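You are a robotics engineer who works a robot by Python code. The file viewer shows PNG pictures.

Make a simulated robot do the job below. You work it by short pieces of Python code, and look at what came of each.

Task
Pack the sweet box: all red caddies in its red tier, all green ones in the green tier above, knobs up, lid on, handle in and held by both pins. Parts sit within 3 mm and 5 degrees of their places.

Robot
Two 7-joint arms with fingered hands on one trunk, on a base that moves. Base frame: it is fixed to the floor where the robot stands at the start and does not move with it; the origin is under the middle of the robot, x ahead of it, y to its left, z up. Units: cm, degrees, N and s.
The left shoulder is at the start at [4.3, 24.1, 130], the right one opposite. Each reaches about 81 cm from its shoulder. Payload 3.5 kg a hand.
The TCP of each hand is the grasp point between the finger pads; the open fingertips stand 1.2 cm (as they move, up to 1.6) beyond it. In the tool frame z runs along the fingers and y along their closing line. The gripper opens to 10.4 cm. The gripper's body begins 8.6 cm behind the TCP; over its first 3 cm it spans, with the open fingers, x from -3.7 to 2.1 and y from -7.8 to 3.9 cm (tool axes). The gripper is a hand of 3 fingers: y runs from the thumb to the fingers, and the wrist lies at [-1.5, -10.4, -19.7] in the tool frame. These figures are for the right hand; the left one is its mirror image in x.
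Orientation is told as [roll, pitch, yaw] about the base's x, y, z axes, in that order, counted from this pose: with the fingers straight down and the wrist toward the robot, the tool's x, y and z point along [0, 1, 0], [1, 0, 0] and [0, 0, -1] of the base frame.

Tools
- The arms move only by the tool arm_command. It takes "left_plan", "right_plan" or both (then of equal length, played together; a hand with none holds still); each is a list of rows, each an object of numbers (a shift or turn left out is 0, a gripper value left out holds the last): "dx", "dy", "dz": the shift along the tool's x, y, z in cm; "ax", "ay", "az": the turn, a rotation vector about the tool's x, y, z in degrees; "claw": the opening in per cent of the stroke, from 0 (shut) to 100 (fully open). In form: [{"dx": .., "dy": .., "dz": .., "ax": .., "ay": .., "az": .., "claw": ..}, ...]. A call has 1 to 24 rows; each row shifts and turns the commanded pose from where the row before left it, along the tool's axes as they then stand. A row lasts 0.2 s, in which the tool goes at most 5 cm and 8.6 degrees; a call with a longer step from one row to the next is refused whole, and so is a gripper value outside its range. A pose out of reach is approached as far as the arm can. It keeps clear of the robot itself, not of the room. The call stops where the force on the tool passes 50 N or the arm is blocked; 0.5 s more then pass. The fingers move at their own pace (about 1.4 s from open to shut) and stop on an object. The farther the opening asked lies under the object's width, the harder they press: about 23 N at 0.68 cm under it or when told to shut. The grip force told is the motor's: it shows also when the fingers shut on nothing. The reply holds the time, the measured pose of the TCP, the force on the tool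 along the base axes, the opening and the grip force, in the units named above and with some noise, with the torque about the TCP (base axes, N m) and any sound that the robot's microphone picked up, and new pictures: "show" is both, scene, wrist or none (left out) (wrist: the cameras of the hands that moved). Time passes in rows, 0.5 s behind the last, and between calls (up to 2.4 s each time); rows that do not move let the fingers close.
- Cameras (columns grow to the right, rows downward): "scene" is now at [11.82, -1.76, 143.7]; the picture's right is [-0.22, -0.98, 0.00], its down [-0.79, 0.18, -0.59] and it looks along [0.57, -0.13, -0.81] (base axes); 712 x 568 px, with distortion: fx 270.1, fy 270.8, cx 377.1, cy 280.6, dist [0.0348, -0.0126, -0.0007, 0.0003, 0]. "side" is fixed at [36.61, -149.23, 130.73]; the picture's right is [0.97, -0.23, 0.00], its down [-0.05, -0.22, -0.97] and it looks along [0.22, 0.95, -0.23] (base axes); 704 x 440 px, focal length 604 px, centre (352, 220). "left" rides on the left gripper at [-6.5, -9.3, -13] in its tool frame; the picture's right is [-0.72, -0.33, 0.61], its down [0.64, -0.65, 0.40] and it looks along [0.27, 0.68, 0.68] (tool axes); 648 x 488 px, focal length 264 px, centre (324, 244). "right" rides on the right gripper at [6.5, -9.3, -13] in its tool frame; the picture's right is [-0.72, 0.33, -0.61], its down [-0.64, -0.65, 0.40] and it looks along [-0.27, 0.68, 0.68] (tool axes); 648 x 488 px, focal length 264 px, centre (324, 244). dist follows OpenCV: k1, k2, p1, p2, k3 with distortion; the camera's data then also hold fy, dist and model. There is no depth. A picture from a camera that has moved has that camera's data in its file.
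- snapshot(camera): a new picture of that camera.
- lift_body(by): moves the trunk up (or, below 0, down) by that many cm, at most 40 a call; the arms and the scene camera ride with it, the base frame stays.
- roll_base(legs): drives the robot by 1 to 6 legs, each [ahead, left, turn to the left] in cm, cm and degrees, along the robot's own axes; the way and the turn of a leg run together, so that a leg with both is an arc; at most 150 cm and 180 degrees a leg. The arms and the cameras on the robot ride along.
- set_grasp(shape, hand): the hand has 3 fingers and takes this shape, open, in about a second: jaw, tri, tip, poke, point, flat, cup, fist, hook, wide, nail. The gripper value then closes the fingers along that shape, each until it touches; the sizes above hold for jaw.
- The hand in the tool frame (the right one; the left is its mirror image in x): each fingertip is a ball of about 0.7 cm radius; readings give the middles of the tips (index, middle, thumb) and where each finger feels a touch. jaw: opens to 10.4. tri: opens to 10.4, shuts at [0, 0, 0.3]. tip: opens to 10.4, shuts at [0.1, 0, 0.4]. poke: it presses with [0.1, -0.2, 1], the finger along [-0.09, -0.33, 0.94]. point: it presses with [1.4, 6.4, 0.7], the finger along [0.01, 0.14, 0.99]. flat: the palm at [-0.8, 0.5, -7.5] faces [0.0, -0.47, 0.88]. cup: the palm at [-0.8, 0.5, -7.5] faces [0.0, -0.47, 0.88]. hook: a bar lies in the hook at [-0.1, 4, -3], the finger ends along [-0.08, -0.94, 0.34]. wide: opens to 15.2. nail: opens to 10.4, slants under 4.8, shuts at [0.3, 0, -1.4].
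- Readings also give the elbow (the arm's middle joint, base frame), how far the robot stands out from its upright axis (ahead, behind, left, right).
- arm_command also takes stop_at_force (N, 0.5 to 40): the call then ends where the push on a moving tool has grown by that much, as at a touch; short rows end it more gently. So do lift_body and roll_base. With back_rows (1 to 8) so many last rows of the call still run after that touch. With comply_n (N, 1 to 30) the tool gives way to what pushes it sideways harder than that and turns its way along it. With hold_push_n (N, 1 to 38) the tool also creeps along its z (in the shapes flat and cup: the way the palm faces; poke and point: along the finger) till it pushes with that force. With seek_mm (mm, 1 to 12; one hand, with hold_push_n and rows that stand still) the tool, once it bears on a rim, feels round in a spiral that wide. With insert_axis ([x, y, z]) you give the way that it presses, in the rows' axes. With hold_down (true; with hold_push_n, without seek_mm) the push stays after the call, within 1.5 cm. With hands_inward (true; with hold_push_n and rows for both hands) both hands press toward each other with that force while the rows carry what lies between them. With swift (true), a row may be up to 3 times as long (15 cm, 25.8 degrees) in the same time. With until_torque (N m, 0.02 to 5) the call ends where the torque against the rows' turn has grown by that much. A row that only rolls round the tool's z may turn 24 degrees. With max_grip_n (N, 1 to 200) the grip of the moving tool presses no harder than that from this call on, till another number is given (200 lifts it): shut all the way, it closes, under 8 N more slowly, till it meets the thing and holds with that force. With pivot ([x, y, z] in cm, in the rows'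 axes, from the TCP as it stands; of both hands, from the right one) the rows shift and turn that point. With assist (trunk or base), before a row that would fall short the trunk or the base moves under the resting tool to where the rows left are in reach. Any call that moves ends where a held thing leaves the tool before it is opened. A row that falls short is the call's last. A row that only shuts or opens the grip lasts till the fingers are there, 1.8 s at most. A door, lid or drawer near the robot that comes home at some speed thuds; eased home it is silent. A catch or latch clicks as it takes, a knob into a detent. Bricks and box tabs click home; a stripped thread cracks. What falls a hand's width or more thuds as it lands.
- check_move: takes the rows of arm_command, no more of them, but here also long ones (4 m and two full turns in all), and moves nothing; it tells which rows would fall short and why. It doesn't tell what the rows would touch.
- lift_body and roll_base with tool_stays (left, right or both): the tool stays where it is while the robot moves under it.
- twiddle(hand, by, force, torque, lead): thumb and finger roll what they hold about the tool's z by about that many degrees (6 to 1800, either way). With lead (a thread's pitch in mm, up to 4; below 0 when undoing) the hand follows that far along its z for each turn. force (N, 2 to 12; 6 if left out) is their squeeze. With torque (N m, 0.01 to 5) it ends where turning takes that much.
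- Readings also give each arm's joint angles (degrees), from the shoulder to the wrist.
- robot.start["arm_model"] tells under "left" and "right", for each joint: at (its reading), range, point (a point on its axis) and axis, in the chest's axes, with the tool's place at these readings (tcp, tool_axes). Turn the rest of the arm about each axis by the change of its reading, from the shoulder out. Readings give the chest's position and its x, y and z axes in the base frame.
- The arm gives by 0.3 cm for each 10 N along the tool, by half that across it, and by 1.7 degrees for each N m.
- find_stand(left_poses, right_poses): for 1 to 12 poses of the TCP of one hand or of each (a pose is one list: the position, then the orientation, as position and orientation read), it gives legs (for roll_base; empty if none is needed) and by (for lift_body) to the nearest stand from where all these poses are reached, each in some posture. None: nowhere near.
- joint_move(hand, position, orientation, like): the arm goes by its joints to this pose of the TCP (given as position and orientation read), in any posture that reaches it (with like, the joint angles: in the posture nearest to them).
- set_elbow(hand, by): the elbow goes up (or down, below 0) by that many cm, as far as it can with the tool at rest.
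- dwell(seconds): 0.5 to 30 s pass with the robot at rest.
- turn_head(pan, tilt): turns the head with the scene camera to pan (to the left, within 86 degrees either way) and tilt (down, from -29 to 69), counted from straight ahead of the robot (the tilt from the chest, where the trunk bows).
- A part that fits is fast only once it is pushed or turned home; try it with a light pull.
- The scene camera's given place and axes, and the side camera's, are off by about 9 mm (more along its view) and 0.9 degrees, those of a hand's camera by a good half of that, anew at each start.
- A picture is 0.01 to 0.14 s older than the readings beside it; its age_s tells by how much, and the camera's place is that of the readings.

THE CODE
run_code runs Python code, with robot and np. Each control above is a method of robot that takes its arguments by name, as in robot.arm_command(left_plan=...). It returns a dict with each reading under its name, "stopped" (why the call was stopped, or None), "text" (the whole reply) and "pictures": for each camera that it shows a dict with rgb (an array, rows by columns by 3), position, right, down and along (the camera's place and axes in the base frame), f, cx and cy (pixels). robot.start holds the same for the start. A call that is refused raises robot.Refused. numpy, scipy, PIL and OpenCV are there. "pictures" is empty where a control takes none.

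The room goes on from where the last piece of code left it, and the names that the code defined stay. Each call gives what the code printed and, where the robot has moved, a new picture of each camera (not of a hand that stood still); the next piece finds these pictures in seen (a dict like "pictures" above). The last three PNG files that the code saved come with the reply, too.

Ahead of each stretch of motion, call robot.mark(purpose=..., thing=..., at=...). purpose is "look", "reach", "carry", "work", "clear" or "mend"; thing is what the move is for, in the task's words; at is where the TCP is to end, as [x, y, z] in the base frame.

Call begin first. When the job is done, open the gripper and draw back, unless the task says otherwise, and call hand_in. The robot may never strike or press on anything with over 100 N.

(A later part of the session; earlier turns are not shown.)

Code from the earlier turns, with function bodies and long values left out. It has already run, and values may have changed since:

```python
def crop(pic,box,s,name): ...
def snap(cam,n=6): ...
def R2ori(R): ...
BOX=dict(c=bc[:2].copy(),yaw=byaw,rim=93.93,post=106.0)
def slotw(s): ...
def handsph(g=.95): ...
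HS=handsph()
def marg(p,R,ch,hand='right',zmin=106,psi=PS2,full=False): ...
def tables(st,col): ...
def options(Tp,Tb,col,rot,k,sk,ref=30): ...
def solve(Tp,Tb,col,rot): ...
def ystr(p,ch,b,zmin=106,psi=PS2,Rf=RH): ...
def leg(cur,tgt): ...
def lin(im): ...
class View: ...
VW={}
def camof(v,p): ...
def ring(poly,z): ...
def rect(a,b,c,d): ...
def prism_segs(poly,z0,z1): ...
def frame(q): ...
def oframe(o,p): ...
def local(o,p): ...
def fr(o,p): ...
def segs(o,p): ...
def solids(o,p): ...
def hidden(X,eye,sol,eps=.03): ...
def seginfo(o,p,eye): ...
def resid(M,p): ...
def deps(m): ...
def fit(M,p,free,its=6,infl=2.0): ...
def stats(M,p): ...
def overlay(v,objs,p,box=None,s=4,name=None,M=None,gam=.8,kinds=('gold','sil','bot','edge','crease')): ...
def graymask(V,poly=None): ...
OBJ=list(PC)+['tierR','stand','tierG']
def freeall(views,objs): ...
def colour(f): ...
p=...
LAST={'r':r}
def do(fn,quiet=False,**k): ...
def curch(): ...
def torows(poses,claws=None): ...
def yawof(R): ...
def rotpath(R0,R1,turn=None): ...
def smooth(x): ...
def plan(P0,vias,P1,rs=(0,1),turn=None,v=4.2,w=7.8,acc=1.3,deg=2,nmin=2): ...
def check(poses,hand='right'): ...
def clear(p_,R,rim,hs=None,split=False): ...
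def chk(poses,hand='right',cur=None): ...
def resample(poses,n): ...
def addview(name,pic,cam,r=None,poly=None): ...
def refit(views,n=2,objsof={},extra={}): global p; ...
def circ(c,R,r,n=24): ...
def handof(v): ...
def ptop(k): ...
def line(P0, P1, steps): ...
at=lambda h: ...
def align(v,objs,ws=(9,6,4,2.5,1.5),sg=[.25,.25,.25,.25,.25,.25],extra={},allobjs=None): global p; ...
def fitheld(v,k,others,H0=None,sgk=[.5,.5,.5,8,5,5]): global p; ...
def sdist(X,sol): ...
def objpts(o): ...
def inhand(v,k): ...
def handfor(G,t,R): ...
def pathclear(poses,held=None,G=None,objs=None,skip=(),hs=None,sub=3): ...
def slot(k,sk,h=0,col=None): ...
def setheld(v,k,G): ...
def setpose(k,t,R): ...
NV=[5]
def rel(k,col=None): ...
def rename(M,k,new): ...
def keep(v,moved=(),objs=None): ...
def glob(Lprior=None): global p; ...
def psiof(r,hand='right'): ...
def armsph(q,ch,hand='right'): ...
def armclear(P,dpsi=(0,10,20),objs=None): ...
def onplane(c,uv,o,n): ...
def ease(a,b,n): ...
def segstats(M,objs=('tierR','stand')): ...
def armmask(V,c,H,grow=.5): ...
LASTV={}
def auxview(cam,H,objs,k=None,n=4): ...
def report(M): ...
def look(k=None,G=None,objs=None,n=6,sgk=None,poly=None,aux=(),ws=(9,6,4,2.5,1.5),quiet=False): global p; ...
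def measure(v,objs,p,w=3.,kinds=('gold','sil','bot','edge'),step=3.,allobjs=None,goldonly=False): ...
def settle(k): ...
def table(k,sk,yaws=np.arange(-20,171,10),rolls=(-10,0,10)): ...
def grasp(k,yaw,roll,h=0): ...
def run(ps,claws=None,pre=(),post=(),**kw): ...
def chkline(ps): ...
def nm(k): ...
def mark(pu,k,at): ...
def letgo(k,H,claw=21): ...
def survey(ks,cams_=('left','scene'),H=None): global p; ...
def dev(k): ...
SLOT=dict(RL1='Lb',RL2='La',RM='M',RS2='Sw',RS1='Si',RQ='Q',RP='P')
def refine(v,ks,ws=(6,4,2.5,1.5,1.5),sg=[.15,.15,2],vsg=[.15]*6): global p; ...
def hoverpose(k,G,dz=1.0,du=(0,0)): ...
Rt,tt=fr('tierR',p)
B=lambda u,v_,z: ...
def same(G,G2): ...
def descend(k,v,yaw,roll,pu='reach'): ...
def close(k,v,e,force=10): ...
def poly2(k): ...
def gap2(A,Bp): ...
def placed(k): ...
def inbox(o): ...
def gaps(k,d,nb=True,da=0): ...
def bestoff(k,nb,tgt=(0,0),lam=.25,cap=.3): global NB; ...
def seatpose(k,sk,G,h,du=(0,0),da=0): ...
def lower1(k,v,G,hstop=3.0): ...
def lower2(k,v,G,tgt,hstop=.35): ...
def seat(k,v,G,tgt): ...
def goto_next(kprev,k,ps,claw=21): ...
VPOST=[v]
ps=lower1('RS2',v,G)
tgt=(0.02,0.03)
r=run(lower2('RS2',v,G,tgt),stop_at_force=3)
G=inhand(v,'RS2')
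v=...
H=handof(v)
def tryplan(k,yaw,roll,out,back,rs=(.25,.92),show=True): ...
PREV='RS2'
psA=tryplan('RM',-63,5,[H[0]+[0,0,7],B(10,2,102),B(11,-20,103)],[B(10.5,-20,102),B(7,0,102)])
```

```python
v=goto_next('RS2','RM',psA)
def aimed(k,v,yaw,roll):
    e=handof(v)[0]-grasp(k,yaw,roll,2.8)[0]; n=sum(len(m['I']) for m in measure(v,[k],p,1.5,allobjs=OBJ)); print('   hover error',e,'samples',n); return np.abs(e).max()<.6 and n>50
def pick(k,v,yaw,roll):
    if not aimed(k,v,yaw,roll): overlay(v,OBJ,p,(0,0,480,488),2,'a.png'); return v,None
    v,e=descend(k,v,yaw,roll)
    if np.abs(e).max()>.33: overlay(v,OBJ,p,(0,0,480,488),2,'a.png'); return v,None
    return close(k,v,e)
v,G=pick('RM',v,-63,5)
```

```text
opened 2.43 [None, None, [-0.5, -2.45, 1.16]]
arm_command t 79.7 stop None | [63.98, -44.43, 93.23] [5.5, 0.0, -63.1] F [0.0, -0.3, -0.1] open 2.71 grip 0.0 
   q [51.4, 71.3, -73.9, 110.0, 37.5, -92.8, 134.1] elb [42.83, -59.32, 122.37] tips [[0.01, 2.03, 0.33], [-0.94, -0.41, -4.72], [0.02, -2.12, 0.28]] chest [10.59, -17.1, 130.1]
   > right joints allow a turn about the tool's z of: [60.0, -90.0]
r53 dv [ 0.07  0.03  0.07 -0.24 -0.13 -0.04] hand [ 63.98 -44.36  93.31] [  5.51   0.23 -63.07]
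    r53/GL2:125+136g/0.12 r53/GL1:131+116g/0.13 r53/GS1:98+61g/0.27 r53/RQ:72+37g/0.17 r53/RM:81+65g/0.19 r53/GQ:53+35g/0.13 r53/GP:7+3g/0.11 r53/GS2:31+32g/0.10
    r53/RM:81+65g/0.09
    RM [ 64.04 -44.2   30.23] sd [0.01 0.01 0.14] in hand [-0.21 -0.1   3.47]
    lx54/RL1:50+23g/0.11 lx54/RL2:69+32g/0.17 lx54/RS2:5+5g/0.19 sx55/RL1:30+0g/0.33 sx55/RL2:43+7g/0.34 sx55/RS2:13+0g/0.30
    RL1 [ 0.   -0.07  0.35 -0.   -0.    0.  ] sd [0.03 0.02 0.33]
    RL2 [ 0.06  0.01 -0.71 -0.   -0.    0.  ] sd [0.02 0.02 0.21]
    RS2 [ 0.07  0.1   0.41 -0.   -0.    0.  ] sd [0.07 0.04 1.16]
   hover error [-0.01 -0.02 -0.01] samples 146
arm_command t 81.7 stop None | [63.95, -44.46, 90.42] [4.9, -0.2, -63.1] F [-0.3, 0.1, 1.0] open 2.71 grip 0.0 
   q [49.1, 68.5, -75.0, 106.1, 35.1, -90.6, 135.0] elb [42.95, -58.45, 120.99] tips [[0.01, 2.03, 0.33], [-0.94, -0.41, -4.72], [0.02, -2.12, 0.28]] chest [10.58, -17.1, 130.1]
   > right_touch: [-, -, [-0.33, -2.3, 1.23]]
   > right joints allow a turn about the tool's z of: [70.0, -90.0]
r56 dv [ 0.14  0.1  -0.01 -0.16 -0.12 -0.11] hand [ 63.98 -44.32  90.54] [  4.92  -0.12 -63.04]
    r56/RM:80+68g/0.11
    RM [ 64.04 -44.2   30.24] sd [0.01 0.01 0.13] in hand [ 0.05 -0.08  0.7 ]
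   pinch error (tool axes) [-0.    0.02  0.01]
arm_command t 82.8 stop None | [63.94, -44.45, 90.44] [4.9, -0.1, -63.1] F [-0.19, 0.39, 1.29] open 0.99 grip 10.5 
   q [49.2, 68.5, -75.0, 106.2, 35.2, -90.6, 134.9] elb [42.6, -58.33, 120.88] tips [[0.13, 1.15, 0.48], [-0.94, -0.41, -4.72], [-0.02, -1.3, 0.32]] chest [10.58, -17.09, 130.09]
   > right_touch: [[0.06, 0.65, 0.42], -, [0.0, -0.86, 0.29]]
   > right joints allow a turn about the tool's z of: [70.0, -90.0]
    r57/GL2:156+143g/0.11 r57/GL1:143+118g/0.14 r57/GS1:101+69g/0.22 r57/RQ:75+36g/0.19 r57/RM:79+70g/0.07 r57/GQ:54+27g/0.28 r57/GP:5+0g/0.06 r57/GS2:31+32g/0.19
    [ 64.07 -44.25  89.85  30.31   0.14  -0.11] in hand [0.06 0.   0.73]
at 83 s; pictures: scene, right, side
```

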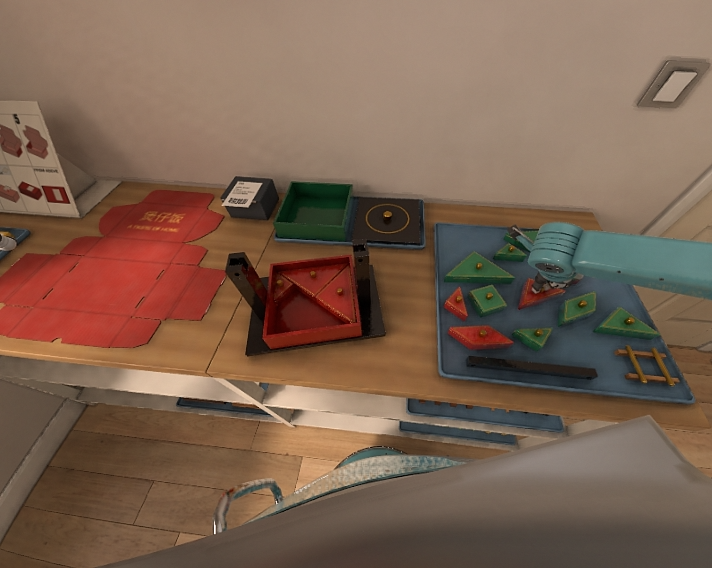

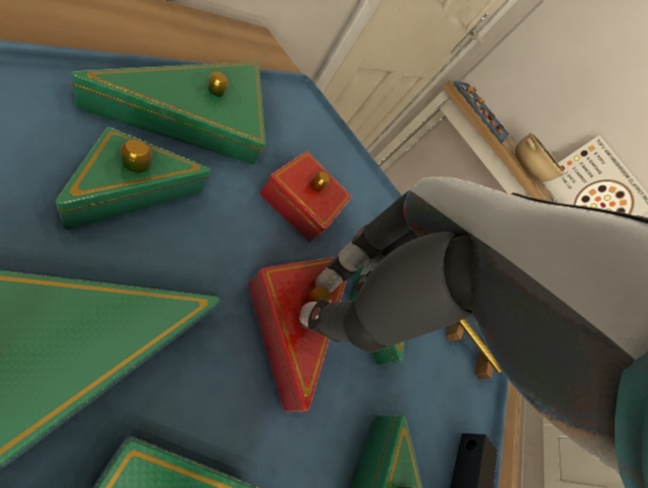

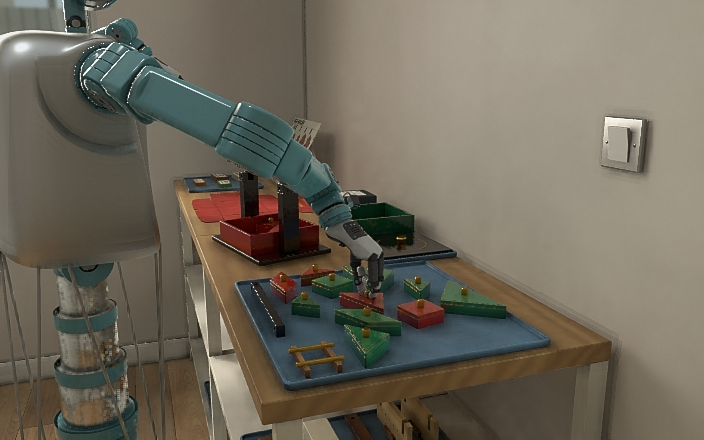

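```python
def pathclear(poses,held=None,G=None,objs=None,skip=(),hs=None,sub=3,quiet=False):
    objs=[o for o in (objs or OBJ) if o!=held]; hs=HS if hs is None else hs; SO={o:solids(o,p) for o in objs}; ps=resample(poses,(len(poses)-1)*sub); a=[];b=[]
    Xp=objpts(held)@G[1].T+G[0] if held else None
    for t,R in ps:
        X=t+hs[:,:3]@R.T; a.append(min(((sdist(X,SO[o])-hs[:,3]).min(),o) for o in objs if o not in skip))
        if held: b.append(min((sdist(t+Xp@R.T,SO[o]).min(),o) for o in objs))
    g=lambda a:np.array([min(x[0] for x in a[i*sub:i*sub+sub+1]) for i in range(len(poses)-1)])
    f=lambda a:' '.join('%.1f'%x for x in g(a))+' min %s'%min(a)[1]
    if not quiet:
        print('  hand:',f(a))
        if held: print('  held:',f(b))
    return np.minimum(g(a),g(b)) if held else g(a)
def reach_ok(ps):
    t=check(ps); ok=t.startswith('every row')
    if not ok: print('  reach:',t.split('\n')[0])
    return ok
def liftcheck(k,v,G,at):
    H=handof(v); mark('carry',k,at)
    r=run(plan(H,[],(H[0]+[0,0,4.8],H[1]),acc=1.0))
    v=look(k,G,sgk=[.06,.06,.08,3,3,3],quiet=True); G2=inhand(v,k); return v,G2,same(G,G2)
def carry(k,v,G,vias,du,rs=(.05,.8),last=(0,0,2.5),dz=1.0,lift=0):
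    H=handof(v); P1=hoverpose(k,G,dz,du); first=H[0]+[0,0,6+lift]+np.r_[(vias[0]-H[0])[:2]*(.12 if not lift else 0),0]
    ps=plan(H,[first]+vias+[P1[0]+Rt@np.array(last,float)],P1,rs=rs,v=4.7,acc=1.25,w=8.2); print(len(ps)); c=pathclear(ps,k,G)
    if c[3:-3].min()<1.5 or c.min()<.5 or not reach_ok(ps+[seatpose(k,SLOT[k],G,0)]): print('NOT RUN'); return v,G,False
    mark('carry',k,seatpose(k,SLOT[k],G,0)[0])
    r=run(ps); v=look(k,G,aux=('left',)); print('   dev',dev(k)); return v,inhand(v,k),r['stopped'] is None
v,G,ok=liftcheck('RM',v,G,seatpose('RM','M',G,0)[0])
if ok: v,G,ok=carry('RM',v,G,[B(13,-19,102),B(11,1.5,102)],(.3,-.5),rs=(.0,.85),last=(1.5,-2.5,2.5))
if ok: overlay(v,OBJ,p,(0,0,520,488),2.4,'a.png');
```

```text
arm_command t 84.2 stop None | [63.93, -44.32, 95.19] [4.9, -0.3, -62.9] F [0.6, 0.2, -0.1] open 1.31 grip 9.8 
   q [52.2, 72.0, -71.6, 112.0, 38.9, -96.0, 132.4] elb [42.54, -59.82, 122.79] tips [[0.0, 1.05, 0.34], [-0.78, -0.28, -5.72], [0.0, -1.17, 0.19]] chest [10.59, -17.1, 130.09]
   > right_touch: [[0.21, 0.74, 0.31], -, [0.0, -0.68, 0.29]]
   > right joints allow a turn about the tool's z of: [60.0, -90.0]
r58 dv [ 0.11 -0.01  0.01 -0.11 -0.16 -0.09] hand [ 63.91 -44.27  95.26] [  4.91  -0.09 -63.04]
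    r58/RM:86+73g/0.08
    RM [ 64.05 -44.23  94.6   32.96   0.16  -0.26] sd [0.01 0.02 0.03 0.36 0.29 0.77] in hand [0.09 0.02 0.67]
   change in hand: 0.07 cm 2.7 deg
23
  hand: 4.4 4.8 5.9 6.3 7.7 8.6 9.1 7.5 7.5 7.6 6.7 4.6 4.7 5.4 5.3 4.5 4.8 4.7 3.9 2.9 1.9 1.5 min stand
  held: 2.2 2.7 3.9 4.1 5.5 6.4 6.9 7.1 7.2 7.2 6.5 5.3 4.4 4.3 4.8 4.1 3.8 4.3 3.5 2.4 1.4 1.0 min tierR
arm_command t 89.0 stop None | [42.96, 9.71, 97.32] [4.4, 0.0, 60.2] F [1.1, 0.7, -1.3] open 1.32 grip 10.0 
   q [69.2, 7.9, -87.5, 95.3, 37.8, -65.8, 58.3] elb [48.25, -27.88, 117.43] tips [[0.0, 1.05, 0.34], [-0.83, -0.12, -5.83], [0.1, -1.17, 0.19]] chest [10.6, -17.1, 130.09]
   > right_touch: [[0.12, 0.76, 0.29], -, [0.05, -0.64, 0.17]]
   > right joints allow a turn about the tool's z of: [90.0, -100.0]
r59 dv [-0.1  -0.03  0.09 -0.21  0.05 -0.07] hand [43.06  9.72 97.45] [ 4.24  0.08 60.17]
    r59/RL1:31+23g/0.13 r59/RL2:95+65g/0.14 r59/RS2:0+4g/0.04 r59/tierR:278+0g/0.26 r59/stand:225+0g/0.28 r59/tierG:18+0g/0.25
    r59/RM:102+76g/0.10 lx60/RM:53+28g/0.09
    RM [ 42.9    9.82  96.83 156.09  -0.44  -0.17] sd [0.01 0.01 0.02 0.25 0.49 0.34] in hand [0.13 0.01 0.63]
   dev [ 0.16 -0.56  0.12  5.62 -0.47  0.  ]
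at 89 s; pictures: scene, right, side, a.png
```

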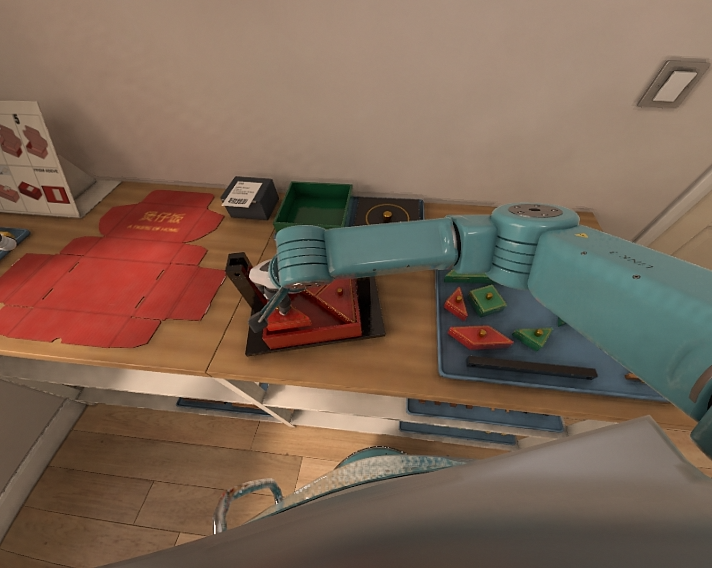

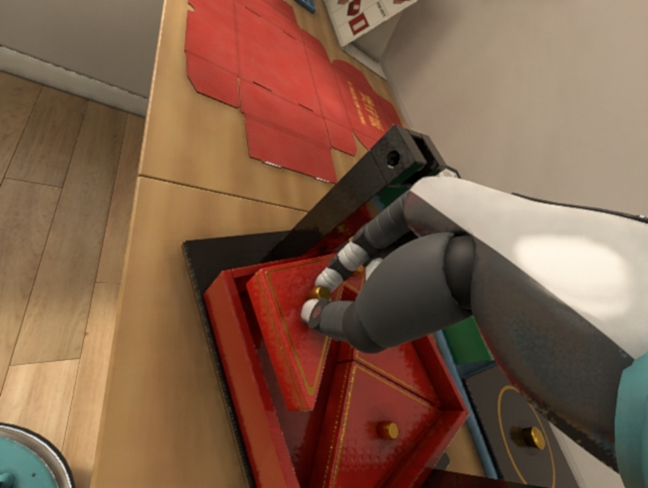

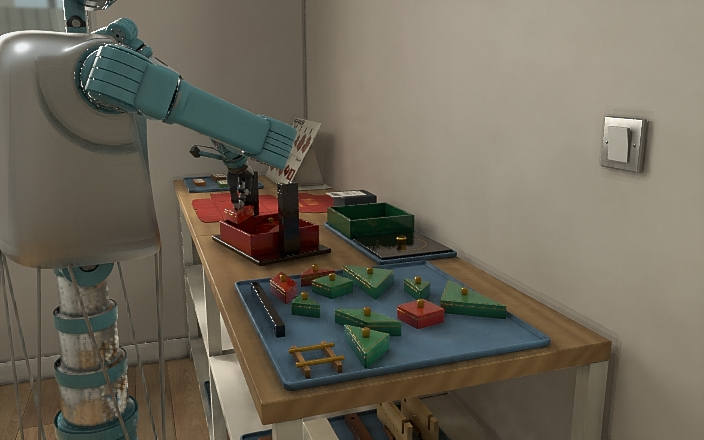

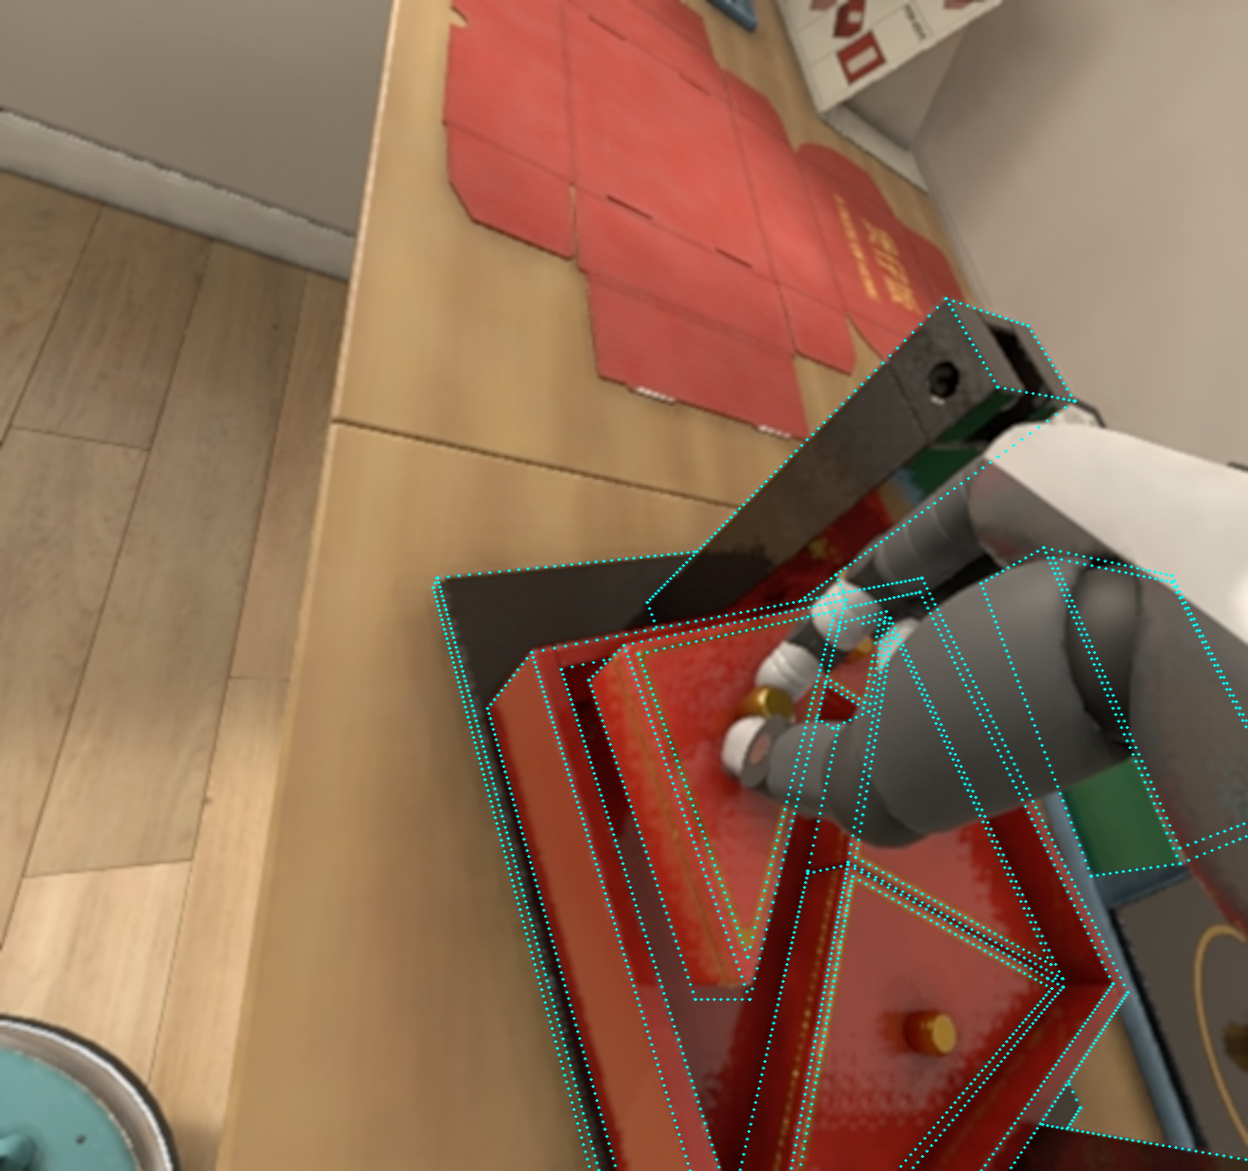

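```python
def insert(k,v,G,tgt,mid=True):
    ps=lower1(k,v,G)
    if mid:
        r=run(ps,stop_at_force=3); v=look(k,G,aux=('left',),quiet=True); print('   dev',dev(k)); G2=inhand(v,k)
        if r['stopped'] or not same(G,G2): return v,G2,False
        G=G2; ps=lower2(k,v,G,tgt)
    else:
        d2=bestoff(k,True,tgt); t=np.array(tgt,float); S=lambda h,d:seatpose(k,SLOT[k],G,h,d)
        ps+=[S(2.5,d2),S(2.0,d2),S(1.5,.7*d2+.3*t),S(1.0,.3*d2+.7*t),S(.62,t),S(.35,t)]
    r=run(ps,stop_at_force=3); v=look(k,G,aux=('left',),quiet=True); print('   dev',dev(k)); G2=inhand(v,k)
    if (r['stopped'] and dev(k)[3]>.12) or not same(G,G2): return v,G2,False
    if not r['stopped']: v=seat(k,v,G2,tgt)
    return v,inhand(v,k),True
v,G,ok=insert('RM',v,G,(-.04,.04),mid=False)
overlay(v,OBJ,p,(130,120,520,488),3,'a.png');
```

```text
offset [ 0.16 -0.16] {'w': 0.3}
   offset [ 0.16 -0.16] {'w': 0.3, 'RS2': 0.92}
  hand: 1.5 1.3 1.2 1.2 1.2 1.2 1.1 min tierR
  held: 0.7 0.5 0.4 0.3 0.3 0.3 0.3 min tierR
  arm: psi -75 elbz 115 m29 clear 4.1; psi -60 elbz 111 m28 clear 4.0
   offset [ 0.16 -0.16] {'w': 0.3, 'RS2': 0.92}
arm_command t 92.1 stop None | [42.6, 10.03, 91.95] [4.7, -0.2, 60.2] F [-0.2, -0.9, 0.0] open 1.12 grip 10.2 
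   q [63.5, 6.3, -89.9, 89.0, 31.9, -59.8, 58.1] elb [46.41, -27.76, 114.64] tips [[0.16, 1.2, 0.27], [-0.83, -0.12, -5.83], [0.1, -1.15, 0.24]] chest [10.6, -17.09, 130.09]
   > right_touch: [[0.1, 0.74, 0.27], -, [0.16, -0.6, 0.26]]
   > right joints allow a turn about the tool's z of: [80.0, -40.0]
r61 dv [ 0.18  0.03  0.07 -0.11 -0.05 -0.08] hand [42.71 10.21 92.14] [ 4.62 -0.3  60.25]
    r61/RM:33+23g/0.07 lx62/RM:10+5g/0.62
    RM [ 42.55  10.32  91.52 154.87   1.15   0.38] sd [0.03 0.03 0.04 0.53 1.31 1.64] in hand [0.15 0.01 0.63]
   dev [ 0.01  0.03 -1.1   0.3   1.21 -0.05]
   change in hand: 0.01 cm 1.7 deg
arm_command t 93.6 stop stopped in row 5 (right hand): the force on the tool changed by as much as was asked; the commanded pose now lies on the row's line, as far along as the tool got | [42.51, 10.15, 91.8] [4.0, 0.3, 61.1] F [-0.2, 1.4, 0.7] open 1.13 grip 10.6 
   q [64.3, 5.8, -91.2, 88.1, 33.2, -59.4, 57.6] elb [46.74, -27.35, 115.06] tips [[0.16, 1.2, 0.27], [-0.83, -0.12, -5.83], [0.1, -1.15, 0.24]] chest [10.56, -17.12, 130.19]
   > right_touch: [[0.22, 0.75, 0.43], -, [0.14, -0.59, 0.18]]
   > right joints allow a turn about the tool's z of: [70.0, -90.0]
   > stopped in row 5 (right hand): the force on the tool changed by as much as was asked; the commanded pose now lies on the row's line, as far along as the tool got
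r63 dv [-0.   -0.03  0.06 -0.11 -0.12 -0.16] hand [42.61 10.15 91.87] [ 3.94  0.52 61.04]
    r63/RM:35+18g/0.14 lx64/RM:7+2g/0.19
    RM [ 42.44  10.26  91.24 155.15  -0.71   0.87] sd [0.04 0.04 0.05 0.59 1.24 1.46] in hand [0.16 0.02 0.64]
   dev [-0.11  0.01 -0.83  0.03 -0.35  1.06]
at 94 s; pictures: scene, right, side, a.png
```

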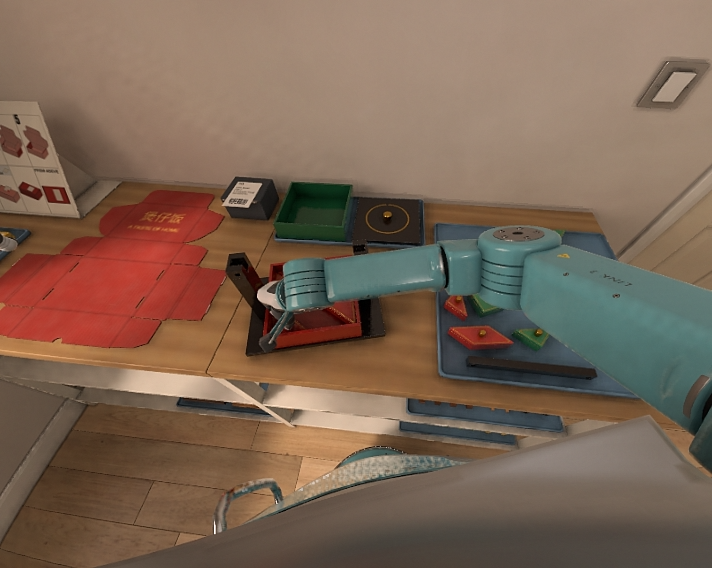

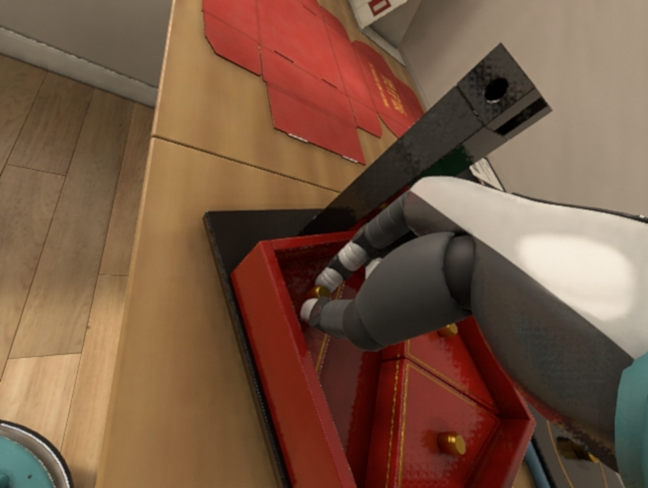

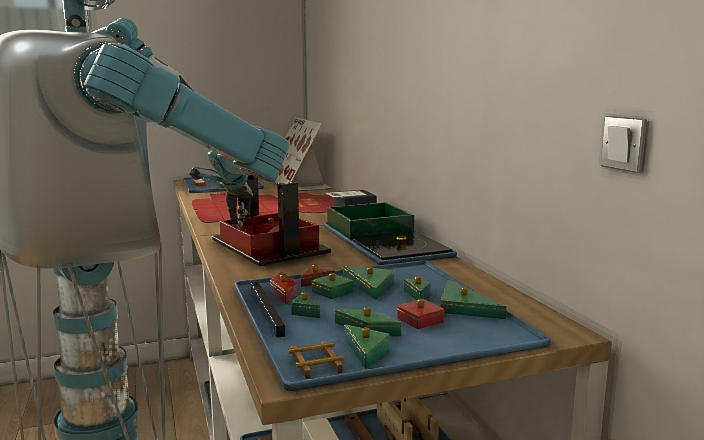

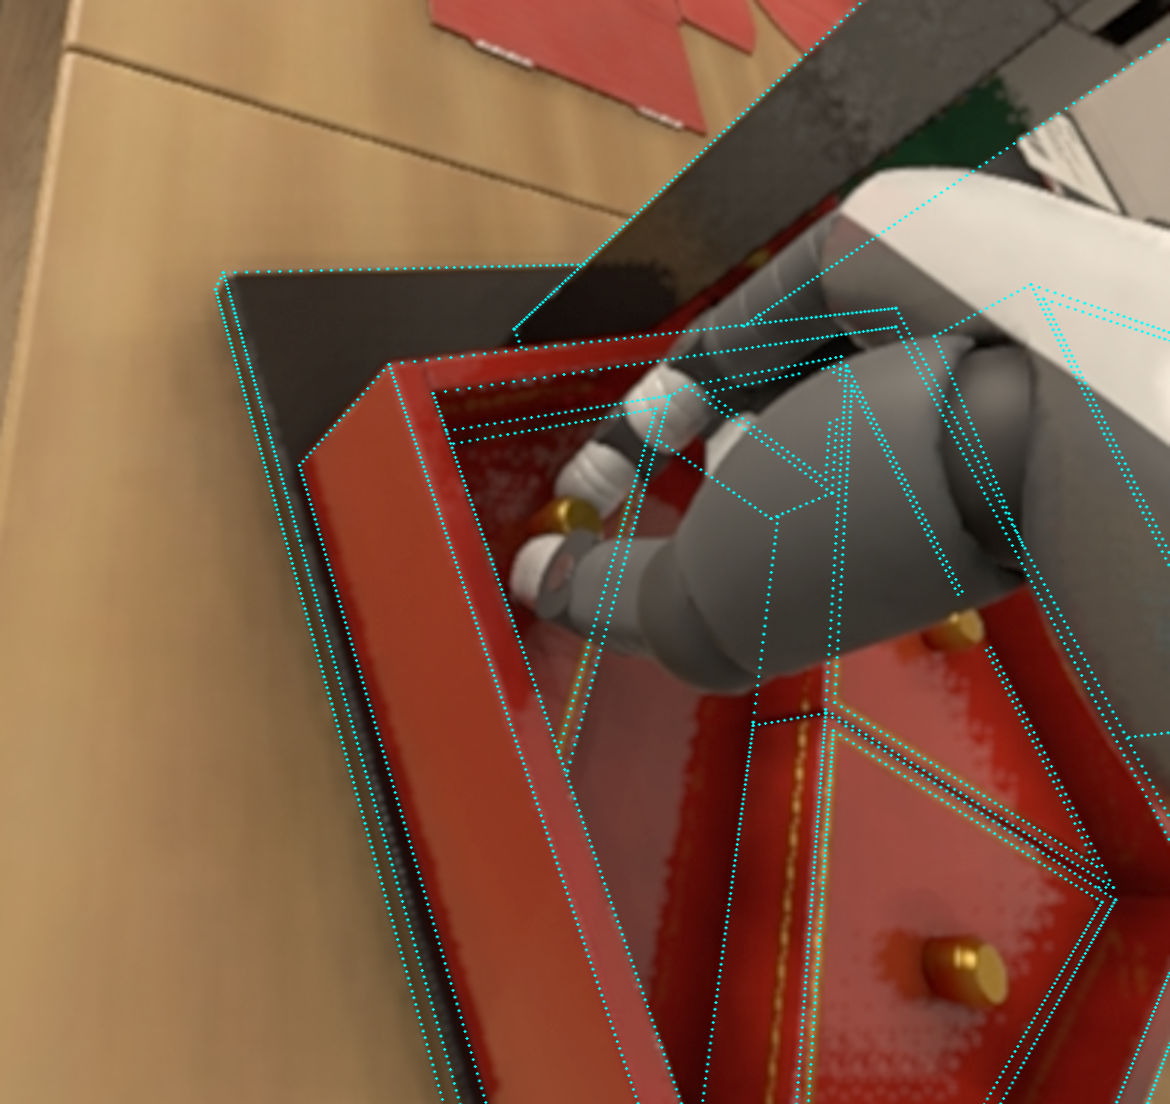

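```python
settle('RM'); H=handof(v); PREV='RM'
def tryplan(k,yaw,roll,out,back,rs=(.25,.92),rs2=(.15,.85),last=(0,0,2.5)):
    P1=grasp(k,yaw,roll,2.8); Pg=grasp(k,yaw,roll)
    ps=plan(H,out+[np.r_[P1[0][:2]+(out[-1][:2]-P1[0][:2])*.15,100]],P1,rs=rs,v=4.4,acc=1.4,turn=yaw-yawof(H[1])); print(len(ps)); pathclear(ps,skip=(k,PREV)); reach_ok(ps)
    Gp=(Pg[1].T@(ptop(k)-Pg[0]),Pg[1].T@fr(k,p)[0]); Ps=seatpose(k,SLOT[k],Gp,0); Ph=seatpose(k,SLOT[k],Gp,5.7); rim=fr('tier'+k[0],p)[1][2]
    print('  place',Ps[0],R2ori(Ps[1]),np.round(clear(*Ps,rim,split=True),2))
    pc=plan(Pg,[Pg[0]+[0,0,11]]+back+[Ph[0]+Rt@np.array(last,float)],Ph,rs=rs2,v=4.6,acc=1.2); print(len(pc)); pathclear(pc,k,Gp)
    ii=lambda ps,n:[ps[i] for i in np.linspace(0,len(ps)-1,n+1).round().astype(int)[1:]]
    print('  all:',chk(ii(ps,10)+[Pg]+ii(pc,11)+[Ps],cur=H)); return ps
psA=tryplan('RP',98,-4,[H[0]+[0,0,8],B(-8,-2,103),B(-9,-16,103)],[B(-10,-18,102),B(-10,-8,102)],rs=(.15,.55))
```

```text
17
  hand: 0.4 0.4 0.8 1.7 3.8 4.4 3.0 2.6 3.0 4.0 4.8 7.4 6.4 4.7 3.0 2.4 min tierR
  place [44.84  2.41 91.91] [ -4.     0.   103.66] [1.67 0.85]
15
  hand: 2.3 2.3 2.3 4.4 6.3 8.4 5.6 5.0 4.9 4.4 3.9 3.1 2.3 2.2 min stand
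  held: 1.2 1.1 0.9 2.2 5.0 6.7 5.3 5.3 5.3 5.1 3.9 2.9 1.5 1.0 min RS1
  all: every row is in reach
at 94 s; pictures: scene, side
```

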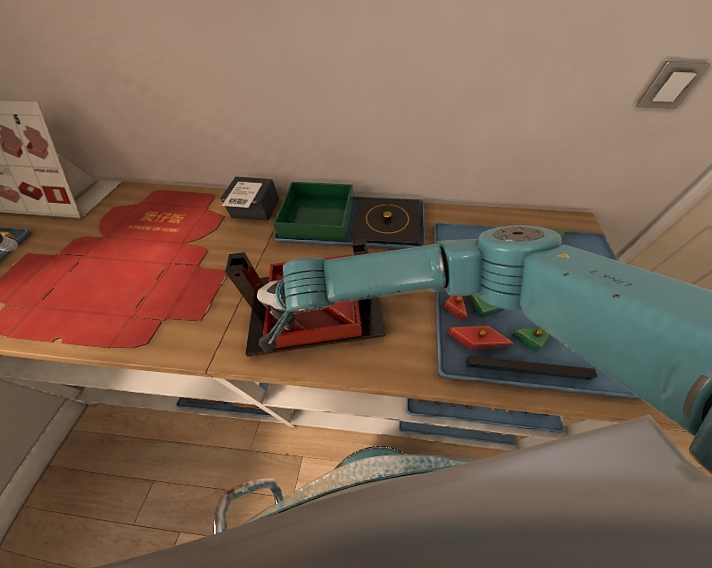

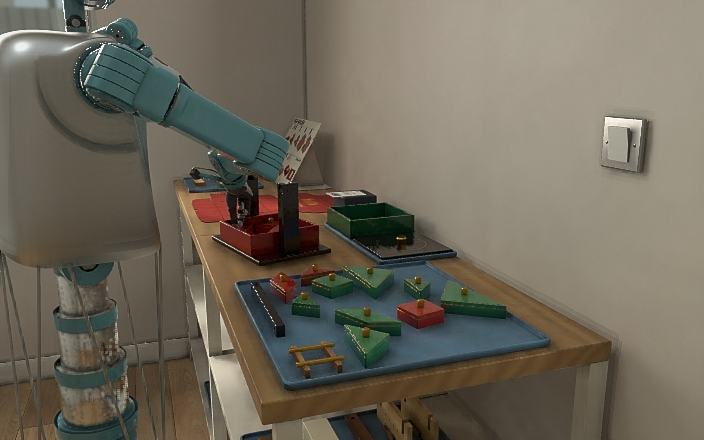

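```python
v=goto_next('RM','RP',psA,claw=18)
v,G=pick('RP',v,98,-4)
```

```text
opened 1.9 [[0.35, 1.84, 1.25], None, None]
arm_command t 96.0 stop stopped in row 2 (right hand): the held thing left the tool; the commanded pose is now the measured one | [42.5, 10.17, 91.85] [4.0, 0.3, 61.0] F [-0.8, 0.9, 2.5] open 1.88 grip 0.2 
   q [64.2, 5.8, -91.0, 88.1, 33.0, -59.4, 57.5] elb [46.74, -27.35, 115.06] tips [[0.05, 1.56, 0.46], [-0.9, -0.39, -4.79], [0.06, -1.72, 0.34]] chest [10.56, -17.12, 130.19]
   > right_touch: [[0.29, 1.8, 1.18], -, -]
   > right joints allow a turn about the tool's z of: [80.0, -90.0]
   > stopped in row 2 (right hand): the held thing left the tool; the commanded pose is now the measured one
r65 dv [-0.01 -0.03  0.06 -0.11 -0.07 -0.16] hand [42.6  10.17 91.92] [ 3.93  0.39 61.04]
    r65/RL1:30+20g/0.19 r65/RL2:103+62g/0.13 r65/RM:29+18g/0.47 r65/tierR:295+0g/0.47 r65/stand:267+0g/0.31
    
    RP [ 49.62 -30.78 105.32] sd None in hand [-26.07 -32.42   0.51]
    lx66/RL1:29+4g/0.04 lx66/RL2:17+6g/0.16 lx66/RM:8+5g/0.26 lx66/RS2:7+5g/0.26 sx67/RL2:8+3g/0.23
    RL1 [-0.02 -0.03  0.43 -0.   -0.    0.  ] sd [0.06 0.06 0.66]
    RL2 [ 0.02  0.01 -0.18 -0.   -0.    0.  ] sd [0.06 0.04 0.52]
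    RM [-0.12  0.01 -0.18 -0.   -0.    0.  ] sd [0.05 0.09 0.88]
    RS2 [ 0.03  0.13  0.72 -0.   -0.    0.  ] sd [0.08 0.05 1.24]
   hover error [-7.06 40.85 -1.42] samples 0
at 96 s; pictures: scene, right, side, a.png
```

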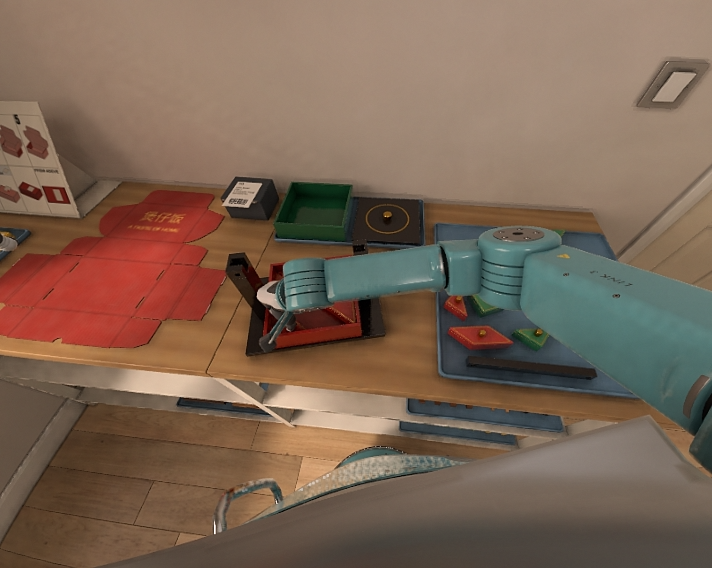

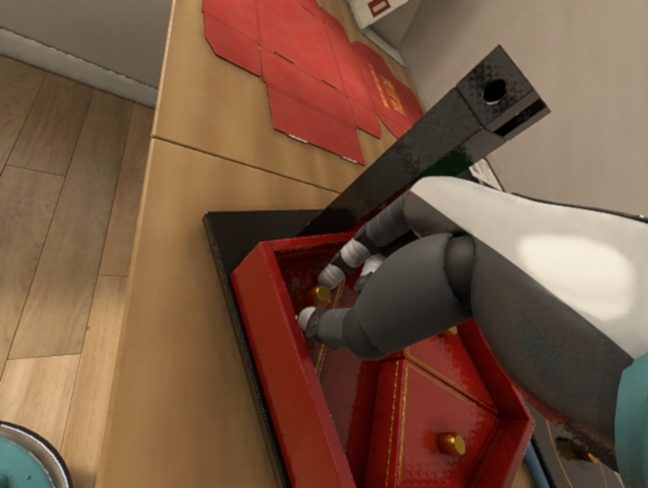

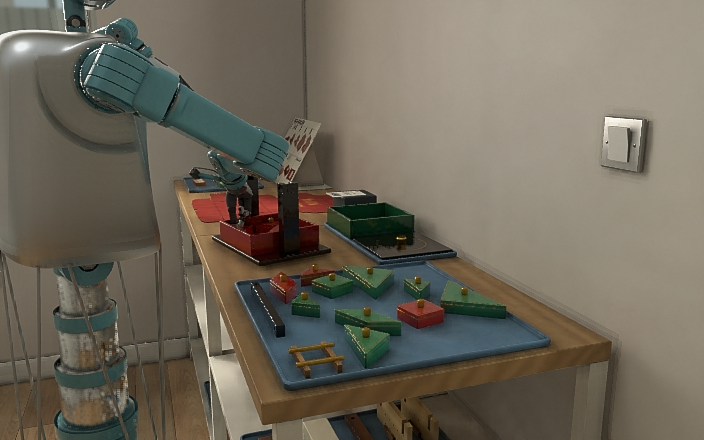

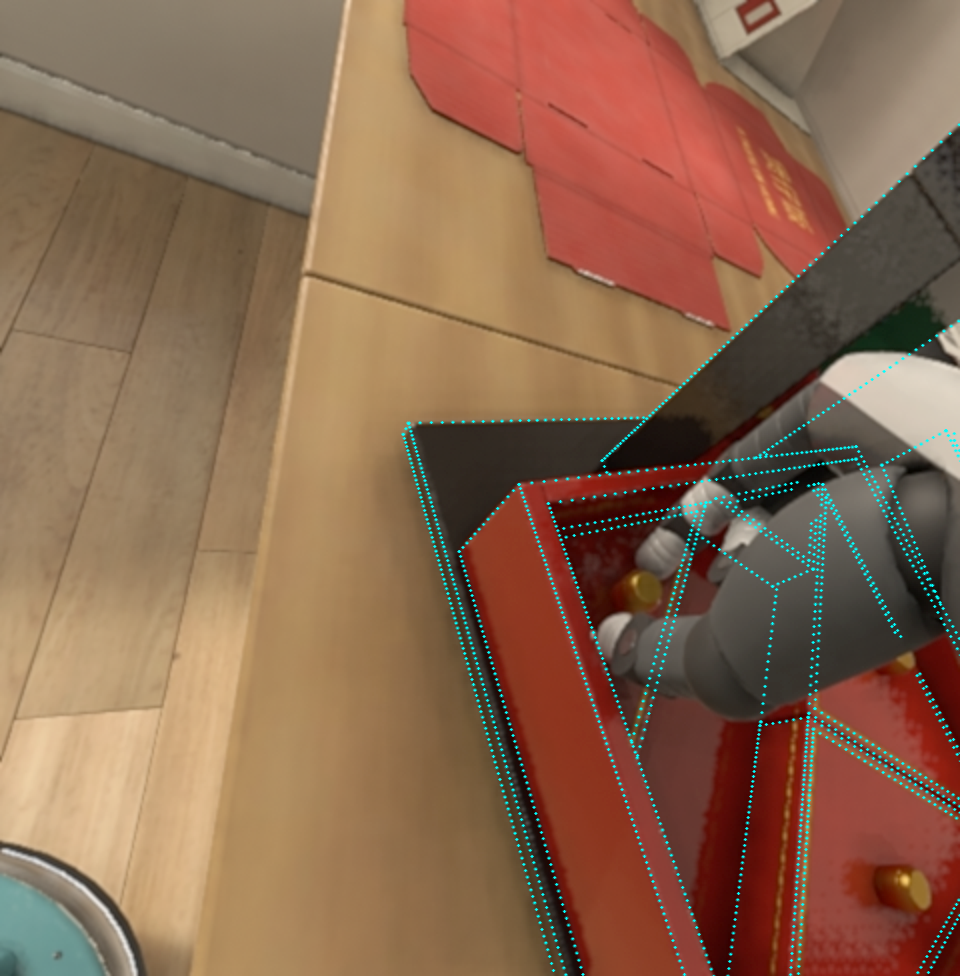

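```python
H=handof(v); P1=grasp('RP',98,-4,2.8); out=[H[0]+[0,0,8],B(-8,-2,103),B(-9,-16,103)]
ps=plan(H,out+[np.r_[P1[0][:2]+(out[-1][:2]-P1[0][:2])*.15,100]],P1,rs=(.15,.55),v=4.4,acc=1.4)
mark('reach','RP',P1[0]); r=run(ps,[None]*4+[26]*(len(ps)-5))
if not r['stopped']:
    v=look('RP'); survey(['RL1','RL2','RS2','RM']); v,G=pick('RP',v,98,-4)
```

```text
arm_command t 99.5 stop None | [49.56, -30.74, 93.24] [-3.8, -0.1, 98.0] F [0.2, -0.6, -0.6] open 2.56 grip 0.1 
   q [61.4, 83.1, -92.3, 120.8, 96.5, -32.0, -52.0] elb [39.43, -62.53, 126.54] tips [[0.03, 1.96, 0.37], [-0.95, -0.37, -4.67], [0.01, -2.02, 0.37]] chest [10.57, -17.11, 130.2]
   > right joints allow a turn about the tool's z of: [10.0, -210.0]
r68 dv [ 0.06 -0.07  0.12 -0.08  0.05 -0.05] hand [ 49.73 -30.75  93.34] [-3.86 -0.17 97.96]
    r68/GL2:65+82g/0.14 r68/RL1:7+0g/0.18 r68/RL2:5+0g/0.30 r68/RM:11+0g/0.25 r68/GQ:78+67g/0.15 r68/GS2:42+18g/0.16 r68/RS2:14+0g/0.23 r68/RP:83+63g/0.13 r68/tierR:115+0g/0.50 r68/stand:164+0g/0.25 r68/tierG:1+0g/0.91
    r68/RP:83+63g/0.11
    RP [ 49.61 -30.79 105.39] sd [0.01 0.01 0.11] in hand [ 0.36 -0.04  3.48]
    lx69/RL1:50+22g/0.09 lx69/RL2:65+30g/0.15 lx69/RS2:6+5g/0.22 lx69/RM:26+21g/0.12 sx70/RL1:28+0g/0.34 sx70/RL2:43+8g/0.36 sx70/RS2:12+0g/0.39 sx70/RM:21+2g/0.12
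    RL1 [-0.01 -0.06  0.38 -0.   -0.    0.  ] sd [0.03 0.02 0.35]
    RL2 [ 0.06  0.01 -0.69 -0.   -0.    0.  ] sd [0.02 0.02 0.22]
    RS2 [ 0.07  0.09  0.72 -0.   -0.    0.  ] sd [0.07 0.04 1.16]
    RM [-0.1   0.03 -0.25 -0.   -0.    0.  ] sd [0.04 0.07 0.35]
   hover error [ 0.08 -0.06  0.  ] samples 146
arm_command t 101.7 stop None | [49.51, -30.77, 90.39] [-3.8, -0.1, 98.0] F [0.0, 0.8, 0.9] open 2.61 grip 0.1 
   q [58.4, 80.2, -93.6, 117.3, 95.8, -28.5, -53.9] elb [40.49, -62.17, 125.17] tips [[0.03, 1.96, 0.37], [-0.95, -0.37, -4.67], [0.01, -2.02, 0.37]] chest [10.56, -17.11, 130.2]
   > right_touch: [[0.32, 2.16, 1.19], -, -]
   > right joints allow a turn about the tool's z of: [10.0, -210.0]
r71 dv [ 0.13 -0.07  0.16 -0.13 -0.04 -0.01] hand [ 49.66 -30.62  90.59] [-3.83 -0.13 97.95]
    r71/RP:80+65g/0.09
    RP [ 49.61 -30.81 105.43] sd [0.01 0.01 0.11] in hand [ 0.12 -0.18  0.74]
   pinch error (tool axes) [ 0.02 -0.08  0.05]
arm_command t 102.6 stop None | [49.51, -30.81, 90.43] [-3.8, -0.2, 98.0] F [-0.17, 0.16, 2.25] open 1.16 grip 0.1 
   q [58.4, 80.3, -93.5, 117.4, 95.9, -28.5, -54.0] elb [40.31, -62.15, 125.24] tips [[0.09, 1.17, 0.5], [-0.89, -0.42, -4.81], [-0.03, -1.71, 0.3]] chest [10.56, -17.11, 130.2]
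   > right_touch: [[0.5, 1.45, 1.34], -, -]
   > right joints allow a turn about the tool's z of: [10.0, -210.0]
    r72/GL2:60+78g/0.15 r72/RL1:7+0g/0.18 r72/RL2:2+0g/0.28 r72/RM:10+0g/0.32 r72/GQ:83+65g/0.16 r72/RS1:2+2g/0.23 r72/GS2:28+5g/0.26 r72/RS2:15+0g/0.16 r72/RP:79+65g/0.07 r72/tierR:124+0g/0.59 r72/stand:195+0g/0.31
    [ 49.62 -30.87  89.85 105.38   0.26  -0.  ] in hand [ 0.13 -0.22  0.76]
at 103 s; pictures: scene, right, side
```

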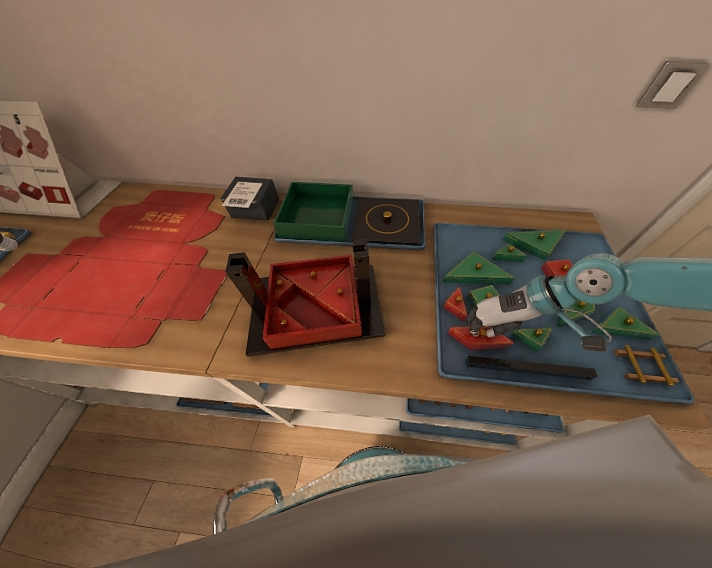

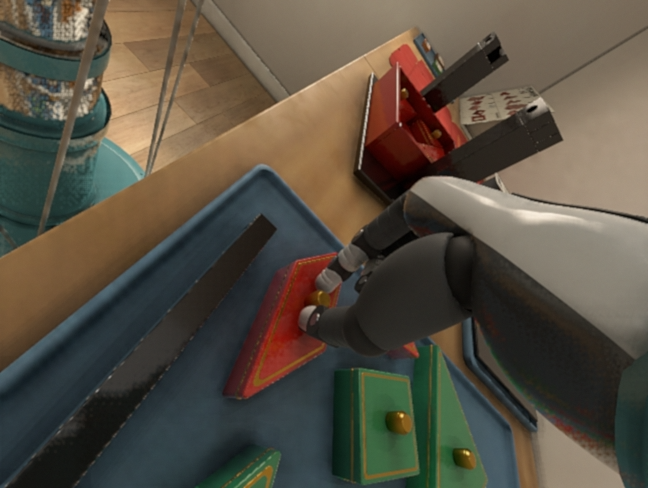

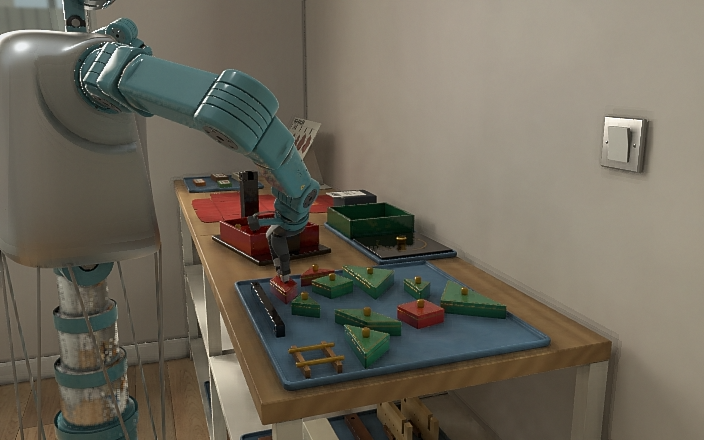

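```python
def reclose(k,dz=-.1):
    r=do('arm_command',right_plan=[{'dz':dz,'claw':0},{'claw':0},{'claw':0}],max_grip_n=10)
    NV[0]+=1; v='r%d'%NV[0]; addview(v,snap('right',6),'right',LAST['r'])
    M,SD=align(v,OBJ,ws=(6,4,2.5,1.5),extra={k:(p[k].copy(),[.15,.15,.03,3,1,1])}); G=inhand(v,k); print('   ',p[k],'in hand',G[0]); return v,G
v,G=reclose('RP')
```

```text
arm_command t 103.7 stop None | [49.47, -30.73, 90.54] [-3.8, 0.3, 98.1] F [0.05, -0.25, -0.44] open 0.62 grip 9.9 
   q [58.6, 80.3, -93.6, 117.9, 94.3, -28.8, -52.3] elb [40.31, -62.15, 125.24] tips [[0.13, 0.66, 0.4], [-0.87, -0.45, -5.43], [-0.01, -1.6, 0.27]] chest [10.57, -17.12, 130.2]
   > right_touch: [[0.19, 0.4, 0.49], -, [-0.12, -0.97, 0.26]]
   > right joints allow a turn about the tool's z of: [10.0, -210.0]
    [ 49.6  -30.99  89.86 108.84   0.49  -0.62] in hand [ 0.08 -0.35  0.78]
at 104 s; pictures: scene, right, side
```

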